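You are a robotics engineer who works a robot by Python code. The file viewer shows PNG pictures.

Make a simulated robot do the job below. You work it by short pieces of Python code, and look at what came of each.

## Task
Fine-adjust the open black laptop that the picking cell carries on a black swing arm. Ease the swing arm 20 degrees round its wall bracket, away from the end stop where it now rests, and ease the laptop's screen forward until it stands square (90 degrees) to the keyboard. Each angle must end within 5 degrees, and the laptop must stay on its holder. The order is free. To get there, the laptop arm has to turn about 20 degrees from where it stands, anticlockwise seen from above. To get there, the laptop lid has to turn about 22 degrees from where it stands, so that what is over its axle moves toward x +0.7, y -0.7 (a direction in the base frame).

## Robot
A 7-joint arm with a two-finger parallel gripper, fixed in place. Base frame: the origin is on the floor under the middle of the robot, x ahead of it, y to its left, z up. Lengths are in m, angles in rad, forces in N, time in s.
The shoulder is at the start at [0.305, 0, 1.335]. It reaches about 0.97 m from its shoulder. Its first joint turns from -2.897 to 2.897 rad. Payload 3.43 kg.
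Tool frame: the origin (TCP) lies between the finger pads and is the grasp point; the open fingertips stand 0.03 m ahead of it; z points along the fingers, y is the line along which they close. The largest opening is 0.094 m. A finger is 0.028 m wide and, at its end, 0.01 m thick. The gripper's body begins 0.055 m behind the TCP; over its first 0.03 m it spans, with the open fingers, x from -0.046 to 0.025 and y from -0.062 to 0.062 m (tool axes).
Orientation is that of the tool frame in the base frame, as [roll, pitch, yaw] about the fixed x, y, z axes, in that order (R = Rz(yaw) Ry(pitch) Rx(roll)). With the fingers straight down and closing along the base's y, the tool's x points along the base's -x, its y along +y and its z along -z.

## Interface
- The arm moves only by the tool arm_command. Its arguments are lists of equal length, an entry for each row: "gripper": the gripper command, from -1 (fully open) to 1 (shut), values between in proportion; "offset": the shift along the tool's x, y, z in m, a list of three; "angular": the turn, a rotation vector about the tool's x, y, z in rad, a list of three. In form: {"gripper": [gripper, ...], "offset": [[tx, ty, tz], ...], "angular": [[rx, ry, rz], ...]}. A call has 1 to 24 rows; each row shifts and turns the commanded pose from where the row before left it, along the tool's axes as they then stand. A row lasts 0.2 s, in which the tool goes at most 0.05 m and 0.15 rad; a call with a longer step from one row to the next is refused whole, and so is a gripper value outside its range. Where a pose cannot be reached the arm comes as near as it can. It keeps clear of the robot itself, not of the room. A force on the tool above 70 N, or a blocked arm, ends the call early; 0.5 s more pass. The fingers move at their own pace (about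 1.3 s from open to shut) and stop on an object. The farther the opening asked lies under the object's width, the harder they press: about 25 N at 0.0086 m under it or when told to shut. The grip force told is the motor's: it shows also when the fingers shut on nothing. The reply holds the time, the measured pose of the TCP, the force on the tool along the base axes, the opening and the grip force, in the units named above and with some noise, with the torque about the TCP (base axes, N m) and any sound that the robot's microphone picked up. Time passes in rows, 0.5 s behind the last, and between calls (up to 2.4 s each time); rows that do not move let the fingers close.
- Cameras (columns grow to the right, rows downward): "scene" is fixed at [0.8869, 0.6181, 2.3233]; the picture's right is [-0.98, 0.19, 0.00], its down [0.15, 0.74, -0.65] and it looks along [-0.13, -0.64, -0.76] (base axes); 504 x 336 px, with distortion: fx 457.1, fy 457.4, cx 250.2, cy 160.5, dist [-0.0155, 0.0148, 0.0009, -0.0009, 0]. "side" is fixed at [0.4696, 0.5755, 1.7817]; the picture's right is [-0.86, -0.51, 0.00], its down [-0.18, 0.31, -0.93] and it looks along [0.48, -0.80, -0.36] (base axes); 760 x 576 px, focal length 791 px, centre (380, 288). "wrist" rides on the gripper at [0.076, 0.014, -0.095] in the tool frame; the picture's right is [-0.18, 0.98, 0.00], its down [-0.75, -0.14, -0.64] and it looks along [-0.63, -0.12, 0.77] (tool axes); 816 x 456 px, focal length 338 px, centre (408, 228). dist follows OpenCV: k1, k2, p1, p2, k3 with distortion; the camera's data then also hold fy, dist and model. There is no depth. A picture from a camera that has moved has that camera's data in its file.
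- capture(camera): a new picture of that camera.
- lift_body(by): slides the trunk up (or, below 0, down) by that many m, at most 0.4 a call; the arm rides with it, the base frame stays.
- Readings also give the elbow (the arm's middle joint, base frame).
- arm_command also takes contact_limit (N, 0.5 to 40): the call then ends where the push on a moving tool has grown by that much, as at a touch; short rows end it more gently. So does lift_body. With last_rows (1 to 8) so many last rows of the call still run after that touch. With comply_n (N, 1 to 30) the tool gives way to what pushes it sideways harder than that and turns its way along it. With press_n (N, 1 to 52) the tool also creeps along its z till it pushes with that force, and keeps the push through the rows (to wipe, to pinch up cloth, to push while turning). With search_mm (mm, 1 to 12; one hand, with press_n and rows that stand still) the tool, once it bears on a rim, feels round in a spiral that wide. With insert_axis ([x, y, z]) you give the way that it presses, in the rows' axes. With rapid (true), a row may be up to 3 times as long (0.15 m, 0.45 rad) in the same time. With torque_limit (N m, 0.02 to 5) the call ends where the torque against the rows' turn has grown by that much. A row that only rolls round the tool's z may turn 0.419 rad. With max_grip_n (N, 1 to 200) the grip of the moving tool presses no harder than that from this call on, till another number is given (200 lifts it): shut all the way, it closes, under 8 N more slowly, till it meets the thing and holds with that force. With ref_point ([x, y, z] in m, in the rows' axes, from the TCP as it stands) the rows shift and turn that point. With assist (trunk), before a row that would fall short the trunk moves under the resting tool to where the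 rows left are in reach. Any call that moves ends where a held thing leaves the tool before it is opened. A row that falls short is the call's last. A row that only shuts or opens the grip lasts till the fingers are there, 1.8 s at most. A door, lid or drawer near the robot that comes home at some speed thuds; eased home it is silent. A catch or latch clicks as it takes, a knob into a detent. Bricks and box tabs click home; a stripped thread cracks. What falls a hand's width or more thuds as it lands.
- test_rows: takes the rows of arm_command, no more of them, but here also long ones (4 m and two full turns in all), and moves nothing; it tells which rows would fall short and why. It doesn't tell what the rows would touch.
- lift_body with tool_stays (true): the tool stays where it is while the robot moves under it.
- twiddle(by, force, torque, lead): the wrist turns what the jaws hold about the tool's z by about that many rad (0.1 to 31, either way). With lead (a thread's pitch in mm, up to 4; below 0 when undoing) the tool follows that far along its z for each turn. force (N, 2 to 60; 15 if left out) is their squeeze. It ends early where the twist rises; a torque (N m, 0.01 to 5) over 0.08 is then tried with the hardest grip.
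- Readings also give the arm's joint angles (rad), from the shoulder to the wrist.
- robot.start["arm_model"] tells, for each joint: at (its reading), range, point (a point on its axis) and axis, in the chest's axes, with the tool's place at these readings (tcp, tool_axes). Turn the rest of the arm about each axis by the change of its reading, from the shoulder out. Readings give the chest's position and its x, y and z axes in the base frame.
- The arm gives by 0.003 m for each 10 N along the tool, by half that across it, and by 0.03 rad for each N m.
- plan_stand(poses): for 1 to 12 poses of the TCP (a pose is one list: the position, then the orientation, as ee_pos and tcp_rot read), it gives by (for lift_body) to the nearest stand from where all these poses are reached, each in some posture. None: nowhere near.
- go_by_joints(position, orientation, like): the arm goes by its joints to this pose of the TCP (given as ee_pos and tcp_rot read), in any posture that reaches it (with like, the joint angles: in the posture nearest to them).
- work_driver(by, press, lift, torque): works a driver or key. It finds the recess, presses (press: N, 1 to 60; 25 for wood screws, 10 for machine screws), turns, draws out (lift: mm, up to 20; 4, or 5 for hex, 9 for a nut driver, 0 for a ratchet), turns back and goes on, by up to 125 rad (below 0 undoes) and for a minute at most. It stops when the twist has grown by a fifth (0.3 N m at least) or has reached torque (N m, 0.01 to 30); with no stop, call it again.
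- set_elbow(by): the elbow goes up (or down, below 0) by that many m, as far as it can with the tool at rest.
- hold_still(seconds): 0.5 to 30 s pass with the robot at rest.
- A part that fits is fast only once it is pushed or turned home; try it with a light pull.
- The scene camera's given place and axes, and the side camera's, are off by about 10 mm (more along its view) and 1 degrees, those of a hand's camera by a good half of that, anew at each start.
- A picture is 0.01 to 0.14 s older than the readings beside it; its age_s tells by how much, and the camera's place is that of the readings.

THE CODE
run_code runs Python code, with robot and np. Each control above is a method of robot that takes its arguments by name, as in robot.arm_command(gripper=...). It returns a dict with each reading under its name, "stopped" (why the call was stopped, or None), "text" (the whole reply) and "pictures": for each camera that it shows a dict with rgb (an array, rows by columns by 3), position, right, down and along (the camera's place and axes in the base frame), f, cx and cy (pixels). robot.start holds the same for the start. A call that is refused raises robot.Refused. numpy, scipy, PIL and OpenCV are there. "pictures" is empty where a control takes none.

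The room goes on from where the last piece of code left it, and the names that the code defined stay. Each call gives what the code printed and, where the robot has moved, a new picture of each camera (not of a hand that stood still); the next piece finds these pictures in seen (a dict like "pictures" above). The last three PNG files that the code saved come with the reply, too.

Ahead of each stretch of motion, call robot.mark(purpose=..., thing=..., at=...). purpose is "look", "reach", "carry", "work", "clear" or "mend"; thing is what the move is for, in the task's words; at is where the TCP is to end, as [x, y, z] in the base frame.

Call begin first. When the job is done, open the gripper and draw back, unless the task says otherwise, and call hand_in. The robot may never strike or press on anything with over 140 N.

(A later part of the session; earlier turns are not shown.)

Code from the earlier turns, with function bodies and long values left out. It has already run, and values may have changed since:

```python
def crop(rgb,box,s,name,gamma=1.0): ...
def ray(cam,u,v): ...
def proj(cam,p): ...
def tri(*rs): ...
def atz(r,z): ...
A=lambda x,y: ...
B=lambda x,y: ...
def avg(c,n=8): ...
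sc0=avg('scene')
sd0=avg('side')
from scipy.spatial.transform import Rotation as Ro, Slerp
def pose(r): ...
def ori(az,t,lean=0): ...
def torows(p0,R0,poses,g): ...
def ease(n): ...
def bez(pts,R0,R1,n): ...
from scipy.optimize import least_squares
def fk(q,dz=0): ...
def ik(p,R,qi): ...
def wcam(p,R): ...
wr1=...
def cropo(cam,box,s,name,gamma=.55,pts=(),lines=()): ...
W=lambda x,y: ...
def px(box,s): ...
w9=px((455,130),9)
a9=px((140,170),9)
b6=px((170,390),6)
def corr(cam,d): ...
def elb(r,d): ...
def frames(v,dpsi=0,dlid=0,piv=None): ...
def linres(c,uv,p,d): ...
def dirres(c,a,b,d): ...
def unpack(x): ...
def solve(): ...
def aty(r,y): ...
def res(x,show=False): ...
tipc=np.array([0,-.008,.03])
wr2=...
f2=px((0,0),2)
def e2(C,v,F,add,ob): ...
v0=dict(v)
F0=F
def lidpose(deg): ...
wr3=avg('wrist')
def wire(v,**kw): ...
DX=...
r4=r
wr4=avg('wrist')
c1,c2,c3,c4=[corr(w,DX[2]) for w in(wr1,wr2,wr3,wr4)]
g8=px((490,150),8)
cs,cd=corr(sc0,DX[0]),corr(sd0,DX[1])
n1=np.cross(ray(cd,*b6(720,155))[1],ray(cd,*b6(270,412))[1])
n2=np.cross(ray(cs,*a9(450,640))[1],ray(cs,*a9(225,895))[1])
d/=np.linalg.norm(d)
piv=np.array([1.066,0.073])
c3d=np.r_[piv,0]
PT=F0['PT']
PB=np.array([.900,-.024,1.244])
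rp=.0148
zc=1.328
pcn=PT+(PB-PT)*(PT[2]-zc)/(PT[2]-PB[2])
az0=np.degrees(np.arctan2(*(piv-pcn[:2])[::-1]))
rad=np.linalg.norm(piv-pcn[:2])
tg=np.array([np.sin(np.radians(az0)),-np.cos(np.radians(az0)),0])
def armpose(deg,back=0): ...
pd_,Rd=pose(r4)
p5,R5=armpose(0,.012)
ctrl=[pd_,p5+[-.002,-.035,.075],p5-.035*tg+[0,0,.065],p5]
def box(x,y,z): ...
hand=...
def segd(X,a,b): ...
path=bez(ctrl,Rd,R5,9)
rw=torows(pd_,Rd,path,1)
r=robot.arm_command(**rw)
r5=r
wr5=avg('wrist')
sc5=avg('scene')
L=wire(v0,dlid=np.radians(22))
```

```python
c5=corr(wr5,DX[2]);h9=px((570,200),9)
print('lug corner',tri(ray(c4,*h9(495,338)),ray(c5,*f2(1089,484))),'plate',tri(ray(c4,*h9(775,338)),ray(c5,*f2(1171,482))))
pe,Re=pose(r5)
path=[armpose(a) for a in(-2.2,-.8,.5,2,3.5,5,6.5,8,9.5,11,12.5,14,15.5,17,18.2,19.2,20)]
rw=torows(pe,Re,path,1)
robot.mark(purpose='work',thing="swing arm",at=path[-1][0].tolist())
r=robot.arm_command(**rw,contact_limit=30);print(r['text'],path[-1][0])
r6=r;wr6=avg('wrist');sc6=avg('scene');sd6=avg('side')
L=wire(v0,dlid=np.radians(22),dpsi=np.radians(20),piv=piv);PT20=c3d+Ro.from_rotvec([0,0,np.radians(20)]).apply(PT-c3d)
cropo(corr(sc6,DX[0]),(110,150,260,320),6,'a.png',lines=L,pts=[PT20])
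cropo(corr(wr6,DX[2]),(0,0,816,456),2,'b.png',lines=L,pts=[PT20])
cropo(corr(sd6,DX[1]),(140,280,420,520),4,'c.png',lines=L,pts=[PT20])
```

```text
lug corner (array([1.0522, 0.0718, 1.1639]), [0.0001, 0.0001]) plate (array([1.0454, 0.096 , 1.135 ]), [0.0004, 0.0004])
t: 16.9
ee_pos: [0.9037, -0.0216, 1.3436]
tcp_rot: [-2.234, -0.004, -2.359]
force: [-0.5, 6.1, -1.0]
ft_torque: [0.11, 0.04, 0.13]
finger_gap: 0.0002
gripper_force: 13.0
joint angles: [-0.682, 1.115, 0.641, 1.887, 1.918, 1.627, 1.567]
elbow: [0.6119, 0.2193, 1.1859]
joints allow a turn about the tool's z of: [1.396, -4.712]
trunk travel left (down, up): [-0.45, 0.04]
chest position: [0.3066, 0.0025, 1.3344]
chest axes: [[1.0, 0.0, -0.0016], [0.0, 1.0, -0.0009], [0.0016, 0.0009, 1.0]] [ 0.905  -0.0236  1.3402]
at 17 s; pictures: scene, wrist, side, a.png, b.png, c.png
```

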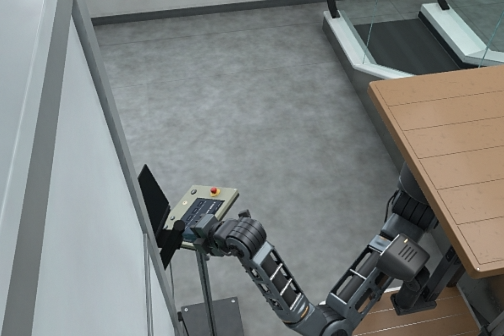

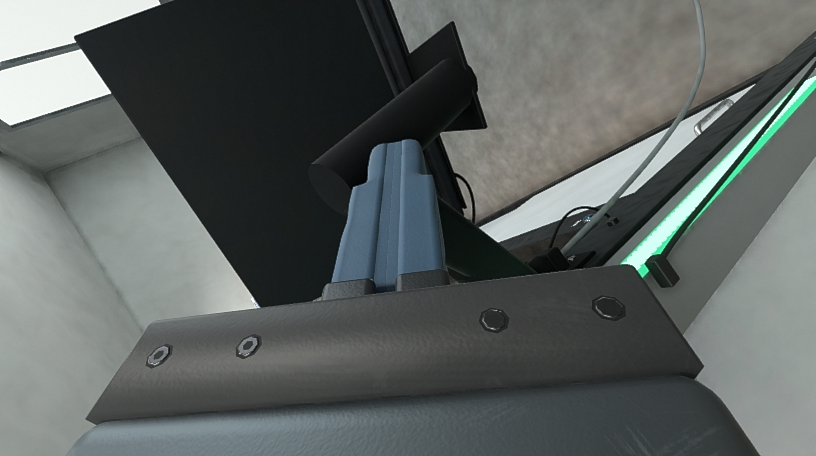

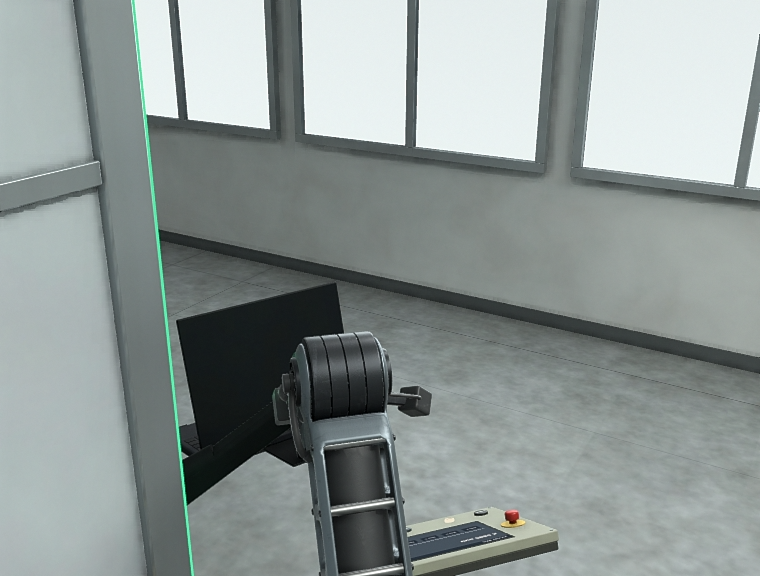

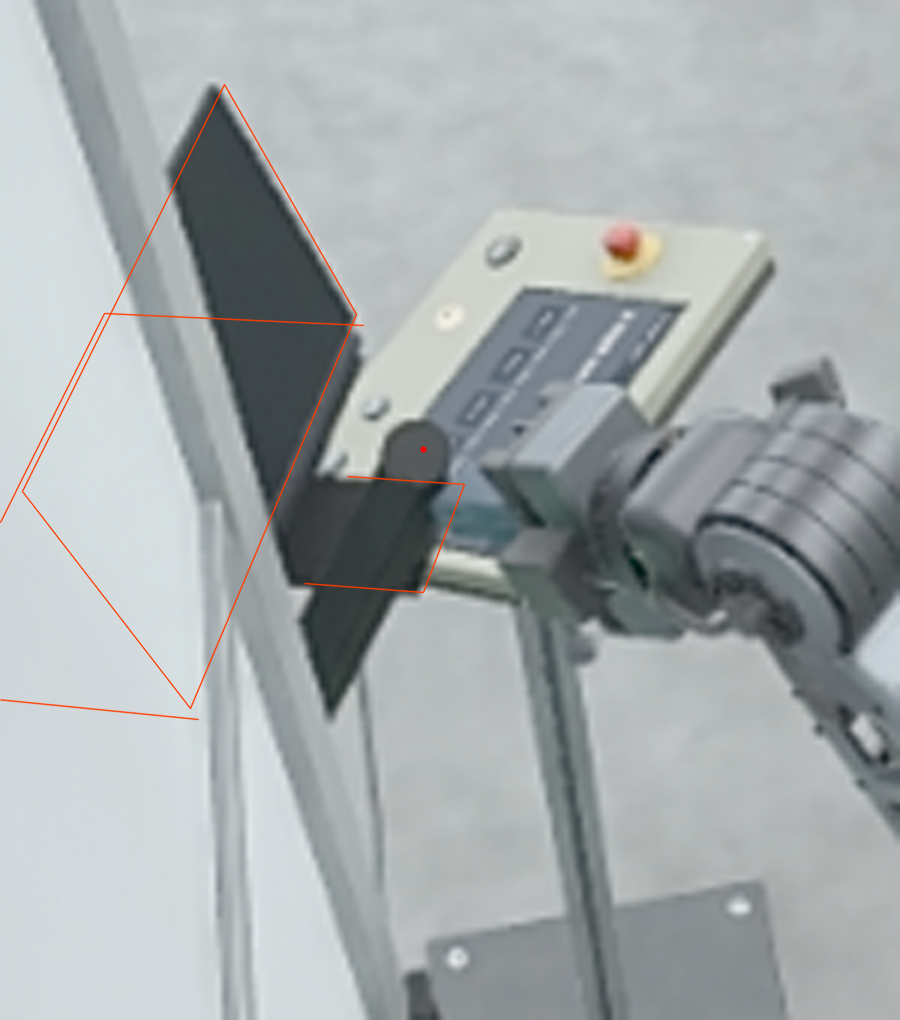

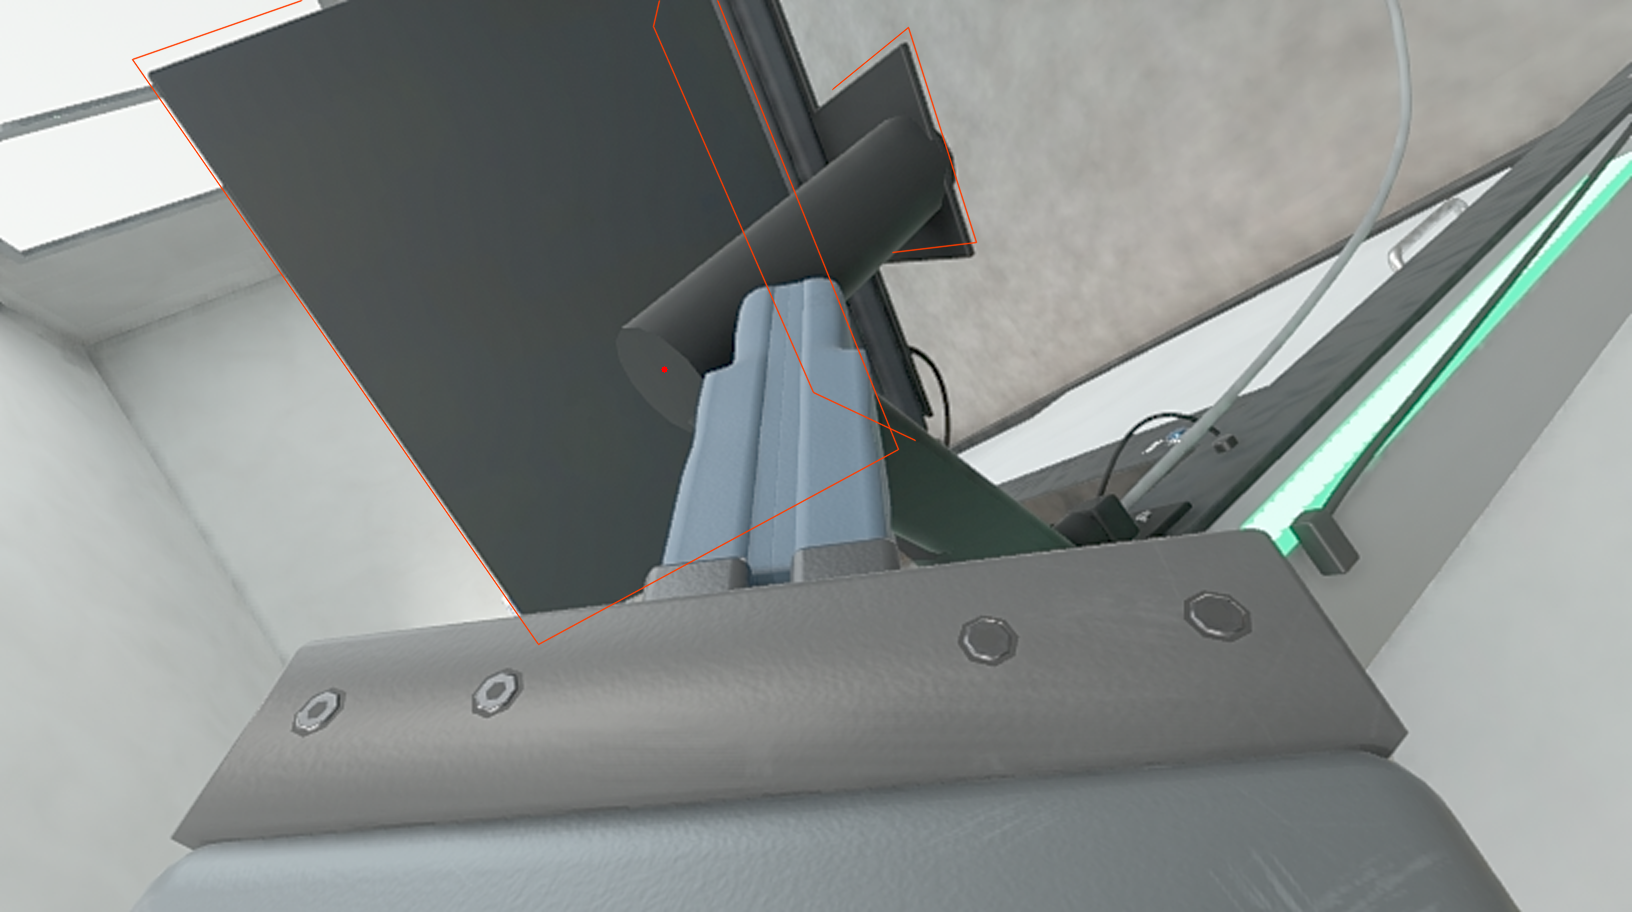

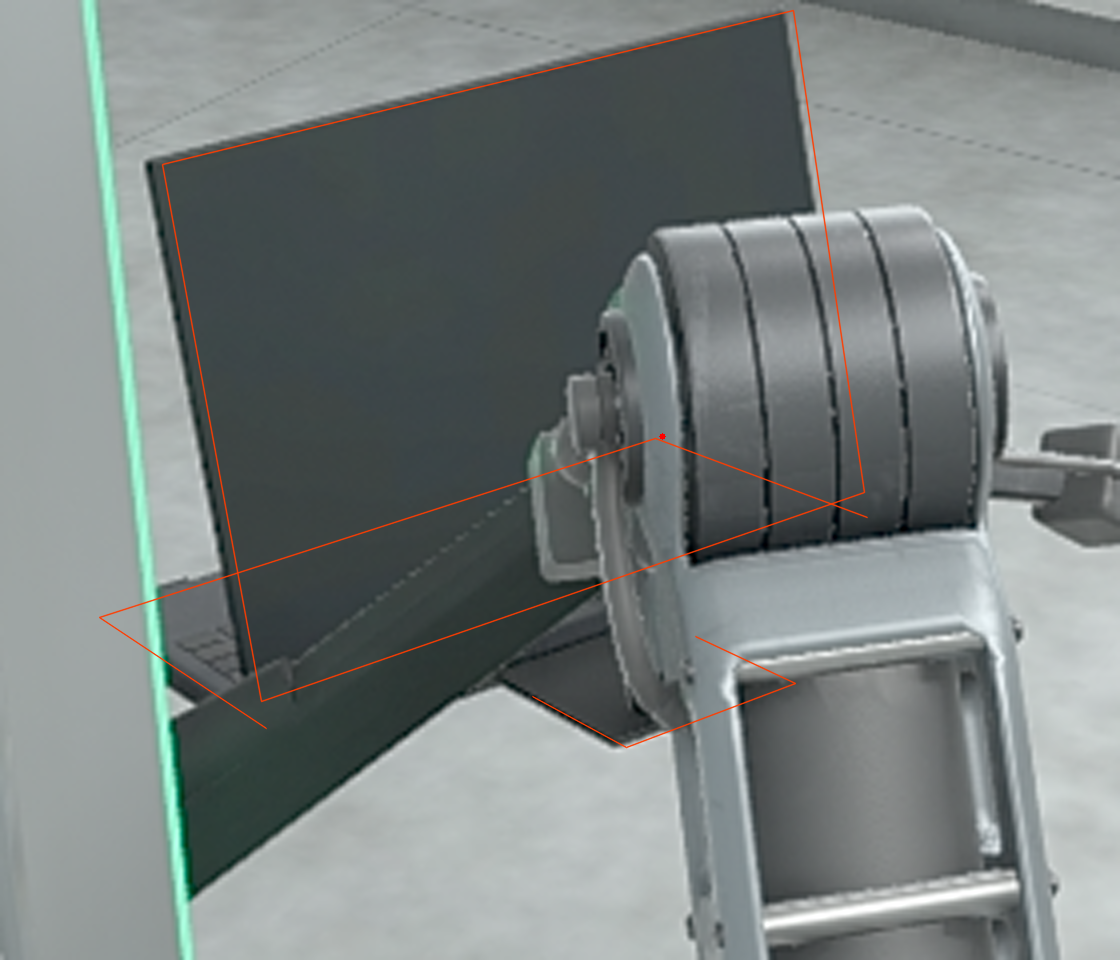

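```python
c6,cs6,cd6=corr(wr6,DX[2]),corr(sc6,DX[0]),corr(sd6,DX[1]);s6=px((110,150),6);d4=px((140,280),4)
def rf(x):
    H,u,n,f,up,l=frames(v0,dpsi=np.radians(x[0]),dlid=np.radians(x[1]),piv=x[2:4]);w=v0['w'];c=np.r_[x[2:4],0]
    TR,TL=H-w*u+v0['L']*l,H+w*u+v0['L']*l;Q=H-v0['pb']*f+v0['pz']*up;P_=c+Ro.from_rotvec([0,0,np.radians(x[0])]).apply(PT-c)
    return np.r_[proj(cd6,TR)-d4(783,13),proj(cd6,TL)-d4(148,162),proj(cd6,Q+v0['pw']*u)-d4(614,747),proj(cs6,TR)-s6(216,85),proj(cs6,P_)-s6(416,452),linres(cd6,d4(243,672),TL,l),
      (proj(c6,TR)-f2(148,73))/3,(proj(c6,Q-v0['pw']*u)-f2(906,42))/2,(proj(c6,Q+v0['pw']*u)-f2(974,255))/2]
s=least_squares(rf,[20,22,*piv],x_scale=[1,1,.01,.01]);print(s.x,np.sqrt(np.diag(np.linalg.inv(s.jac.T@s.jac))),s.fun.round(1))
pf,Rf=pose(r6)
p7=np.array([0.765,0.0,1.41])
path=bez([pf,pf-.085*Rf[:,2],p7],Rf,ori(45,12,-50),8)
rw=torows(pf,Rf,path,[1,1,-1,-1,-1,-1,-1,-1])
t=robot.test_rows(**rw)['text'];print(t,np.linalg.norm(rw['offset'],axis=1))
if abs(s.x[0]-20)<2 and abs(s.x[1]-22)<2 and t.startswith('every'):
    robot.mark(purpose='clear',thing="swing arm",at=p7.tolist())
    r=robot.arm_command(**rw);print(r['text'])
    r7=r;wr7=avg('wrist');sc7=avg('scene');sd7=avg('side')
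    L=wire(v0,dlid=np.radians(s.x[1]),dpsi=np.radians(s.x[0]),piv=s.x[2:4])
    cropo(corr(wr7,DX[2]),(0,0,816,456),2,'b.png',lines=L)
    cropo(corr(sd7,DX[1]),(140,270,420,510),4,'c.png',lines=L)
```

```text
[19.6503 22.6432  1.0645  0.0852] [0.547  0.9406 0.0039 0.0041] [-0.5 -0.7  0.   0.  -0.4  0.  -0.1  0.4 -0.1  0.3 -0.2 -0.6 -0.2  0.4
  0.1  0.1 -0.5]
every row is in reach [0.0117 0.0234 0.0234 0.0234 0.0234 0.0234 0.0234 0.0117]
t: 19.0
ee_pos: [0.7655, -0.0008, 1.4082]
tcp_rot: [-2.254, 0.142, -2.204]
force: [0.0, -0.4, -0.3]
ft_torque: [-0.04, 0.0, -0.02]
finger_gap: 0.0938
gripper_force: 0.0
joint angles: [-0.744, 1.204, 0.499, 2.293, 1.876, 1.932, 1.223]
elbow: [0.6054, 0.2501, 1.2237]
joints allow a turn about the tool's z of: [0.0, -4.189]
trunk travel left (down, up): [-0.45, 0.04]
chest position: [0.3065, 0.0013, 1.3335]
chest axes: [[1.0, 0.0, -0.0015], [0.0, 1.0, -0.0006], [0.0015, 0.0006, 1.0]]
at 19 s; pictures: scene, wrist, side, b.png, c.png
```

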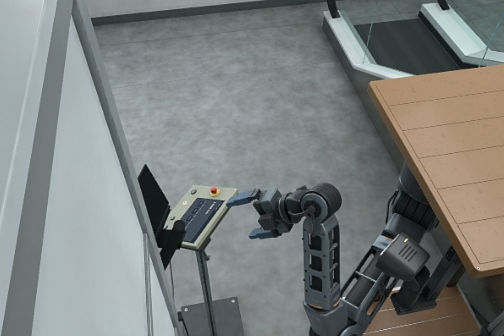

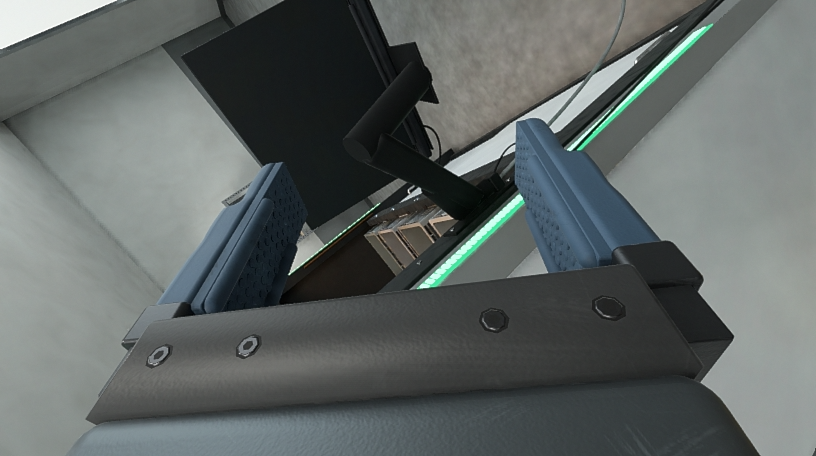

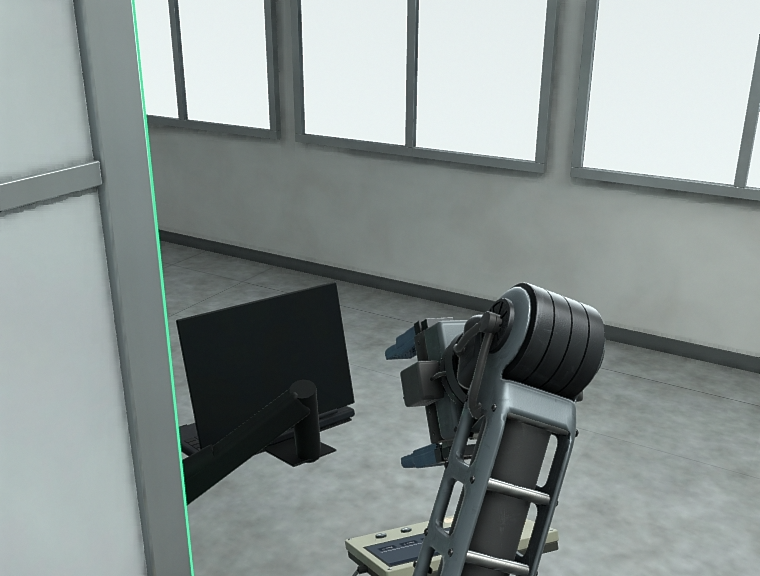

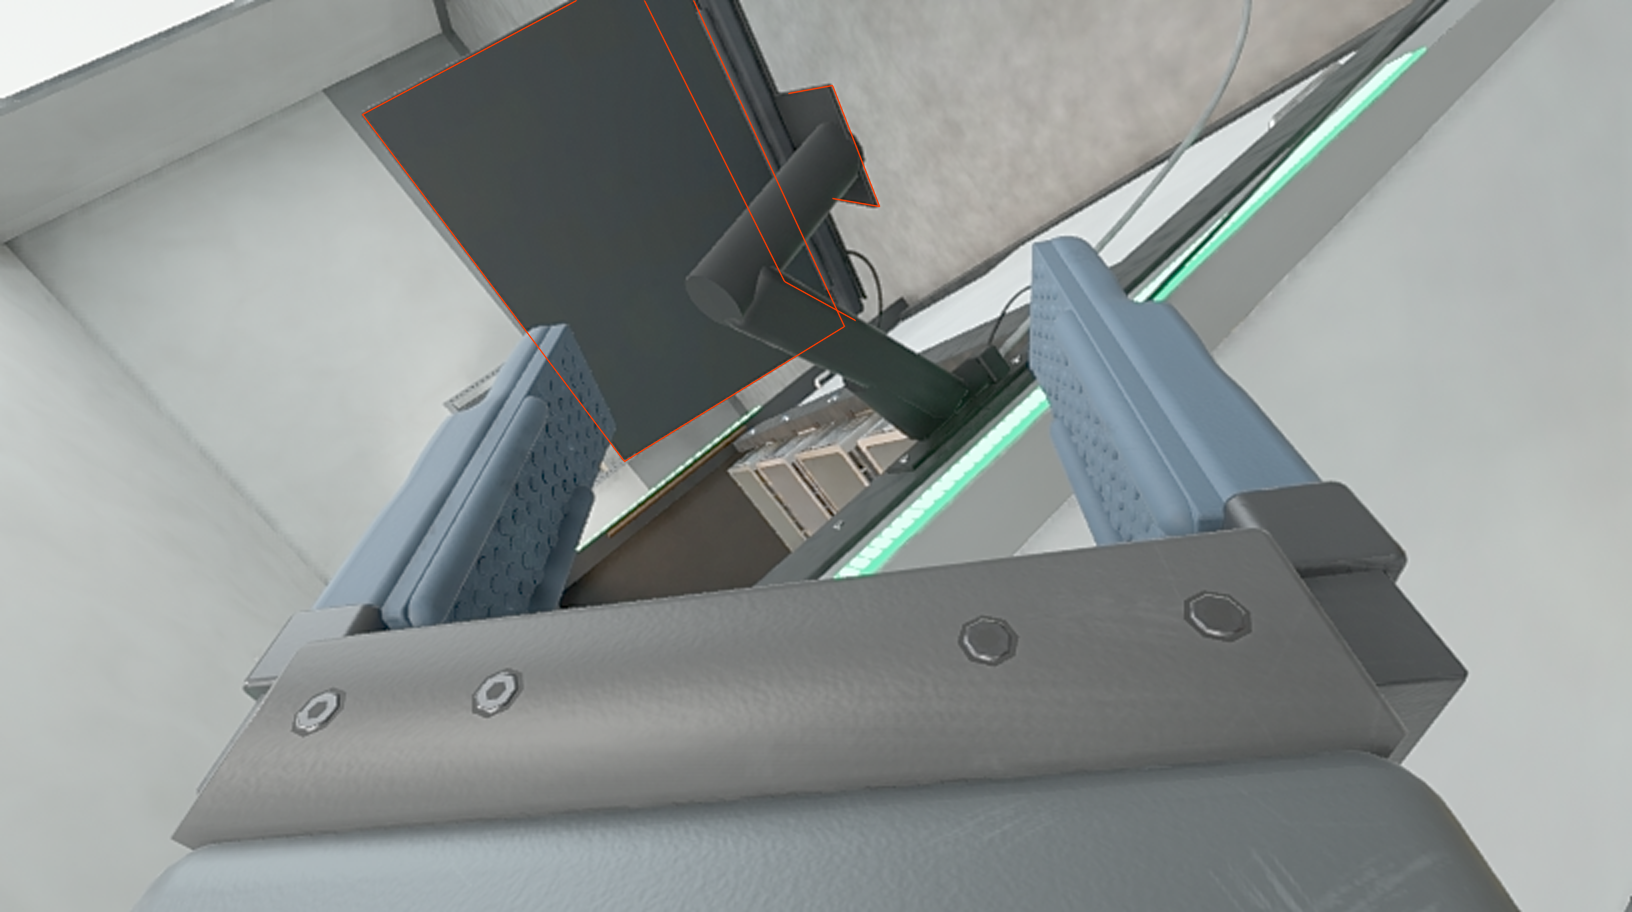

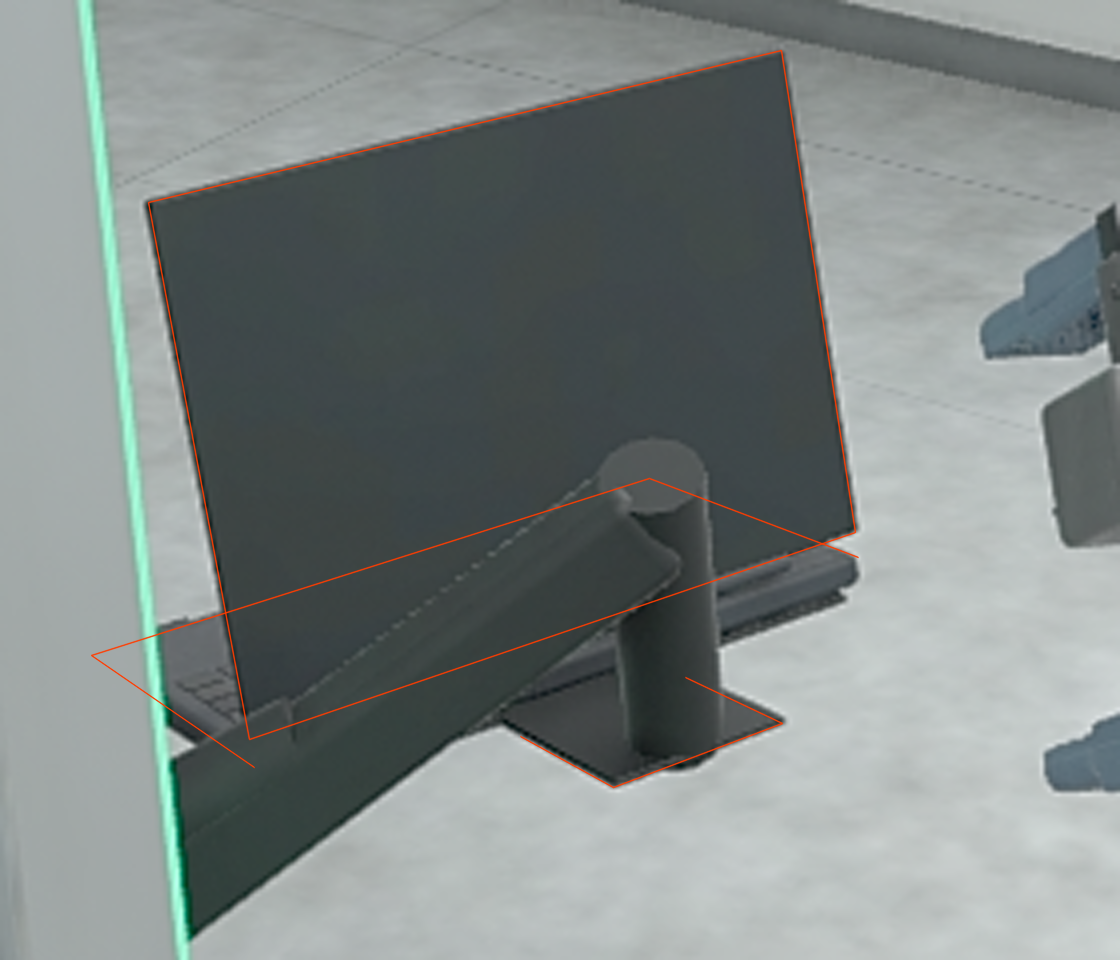

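Request:
hand_in()

```text
Handed in.
```

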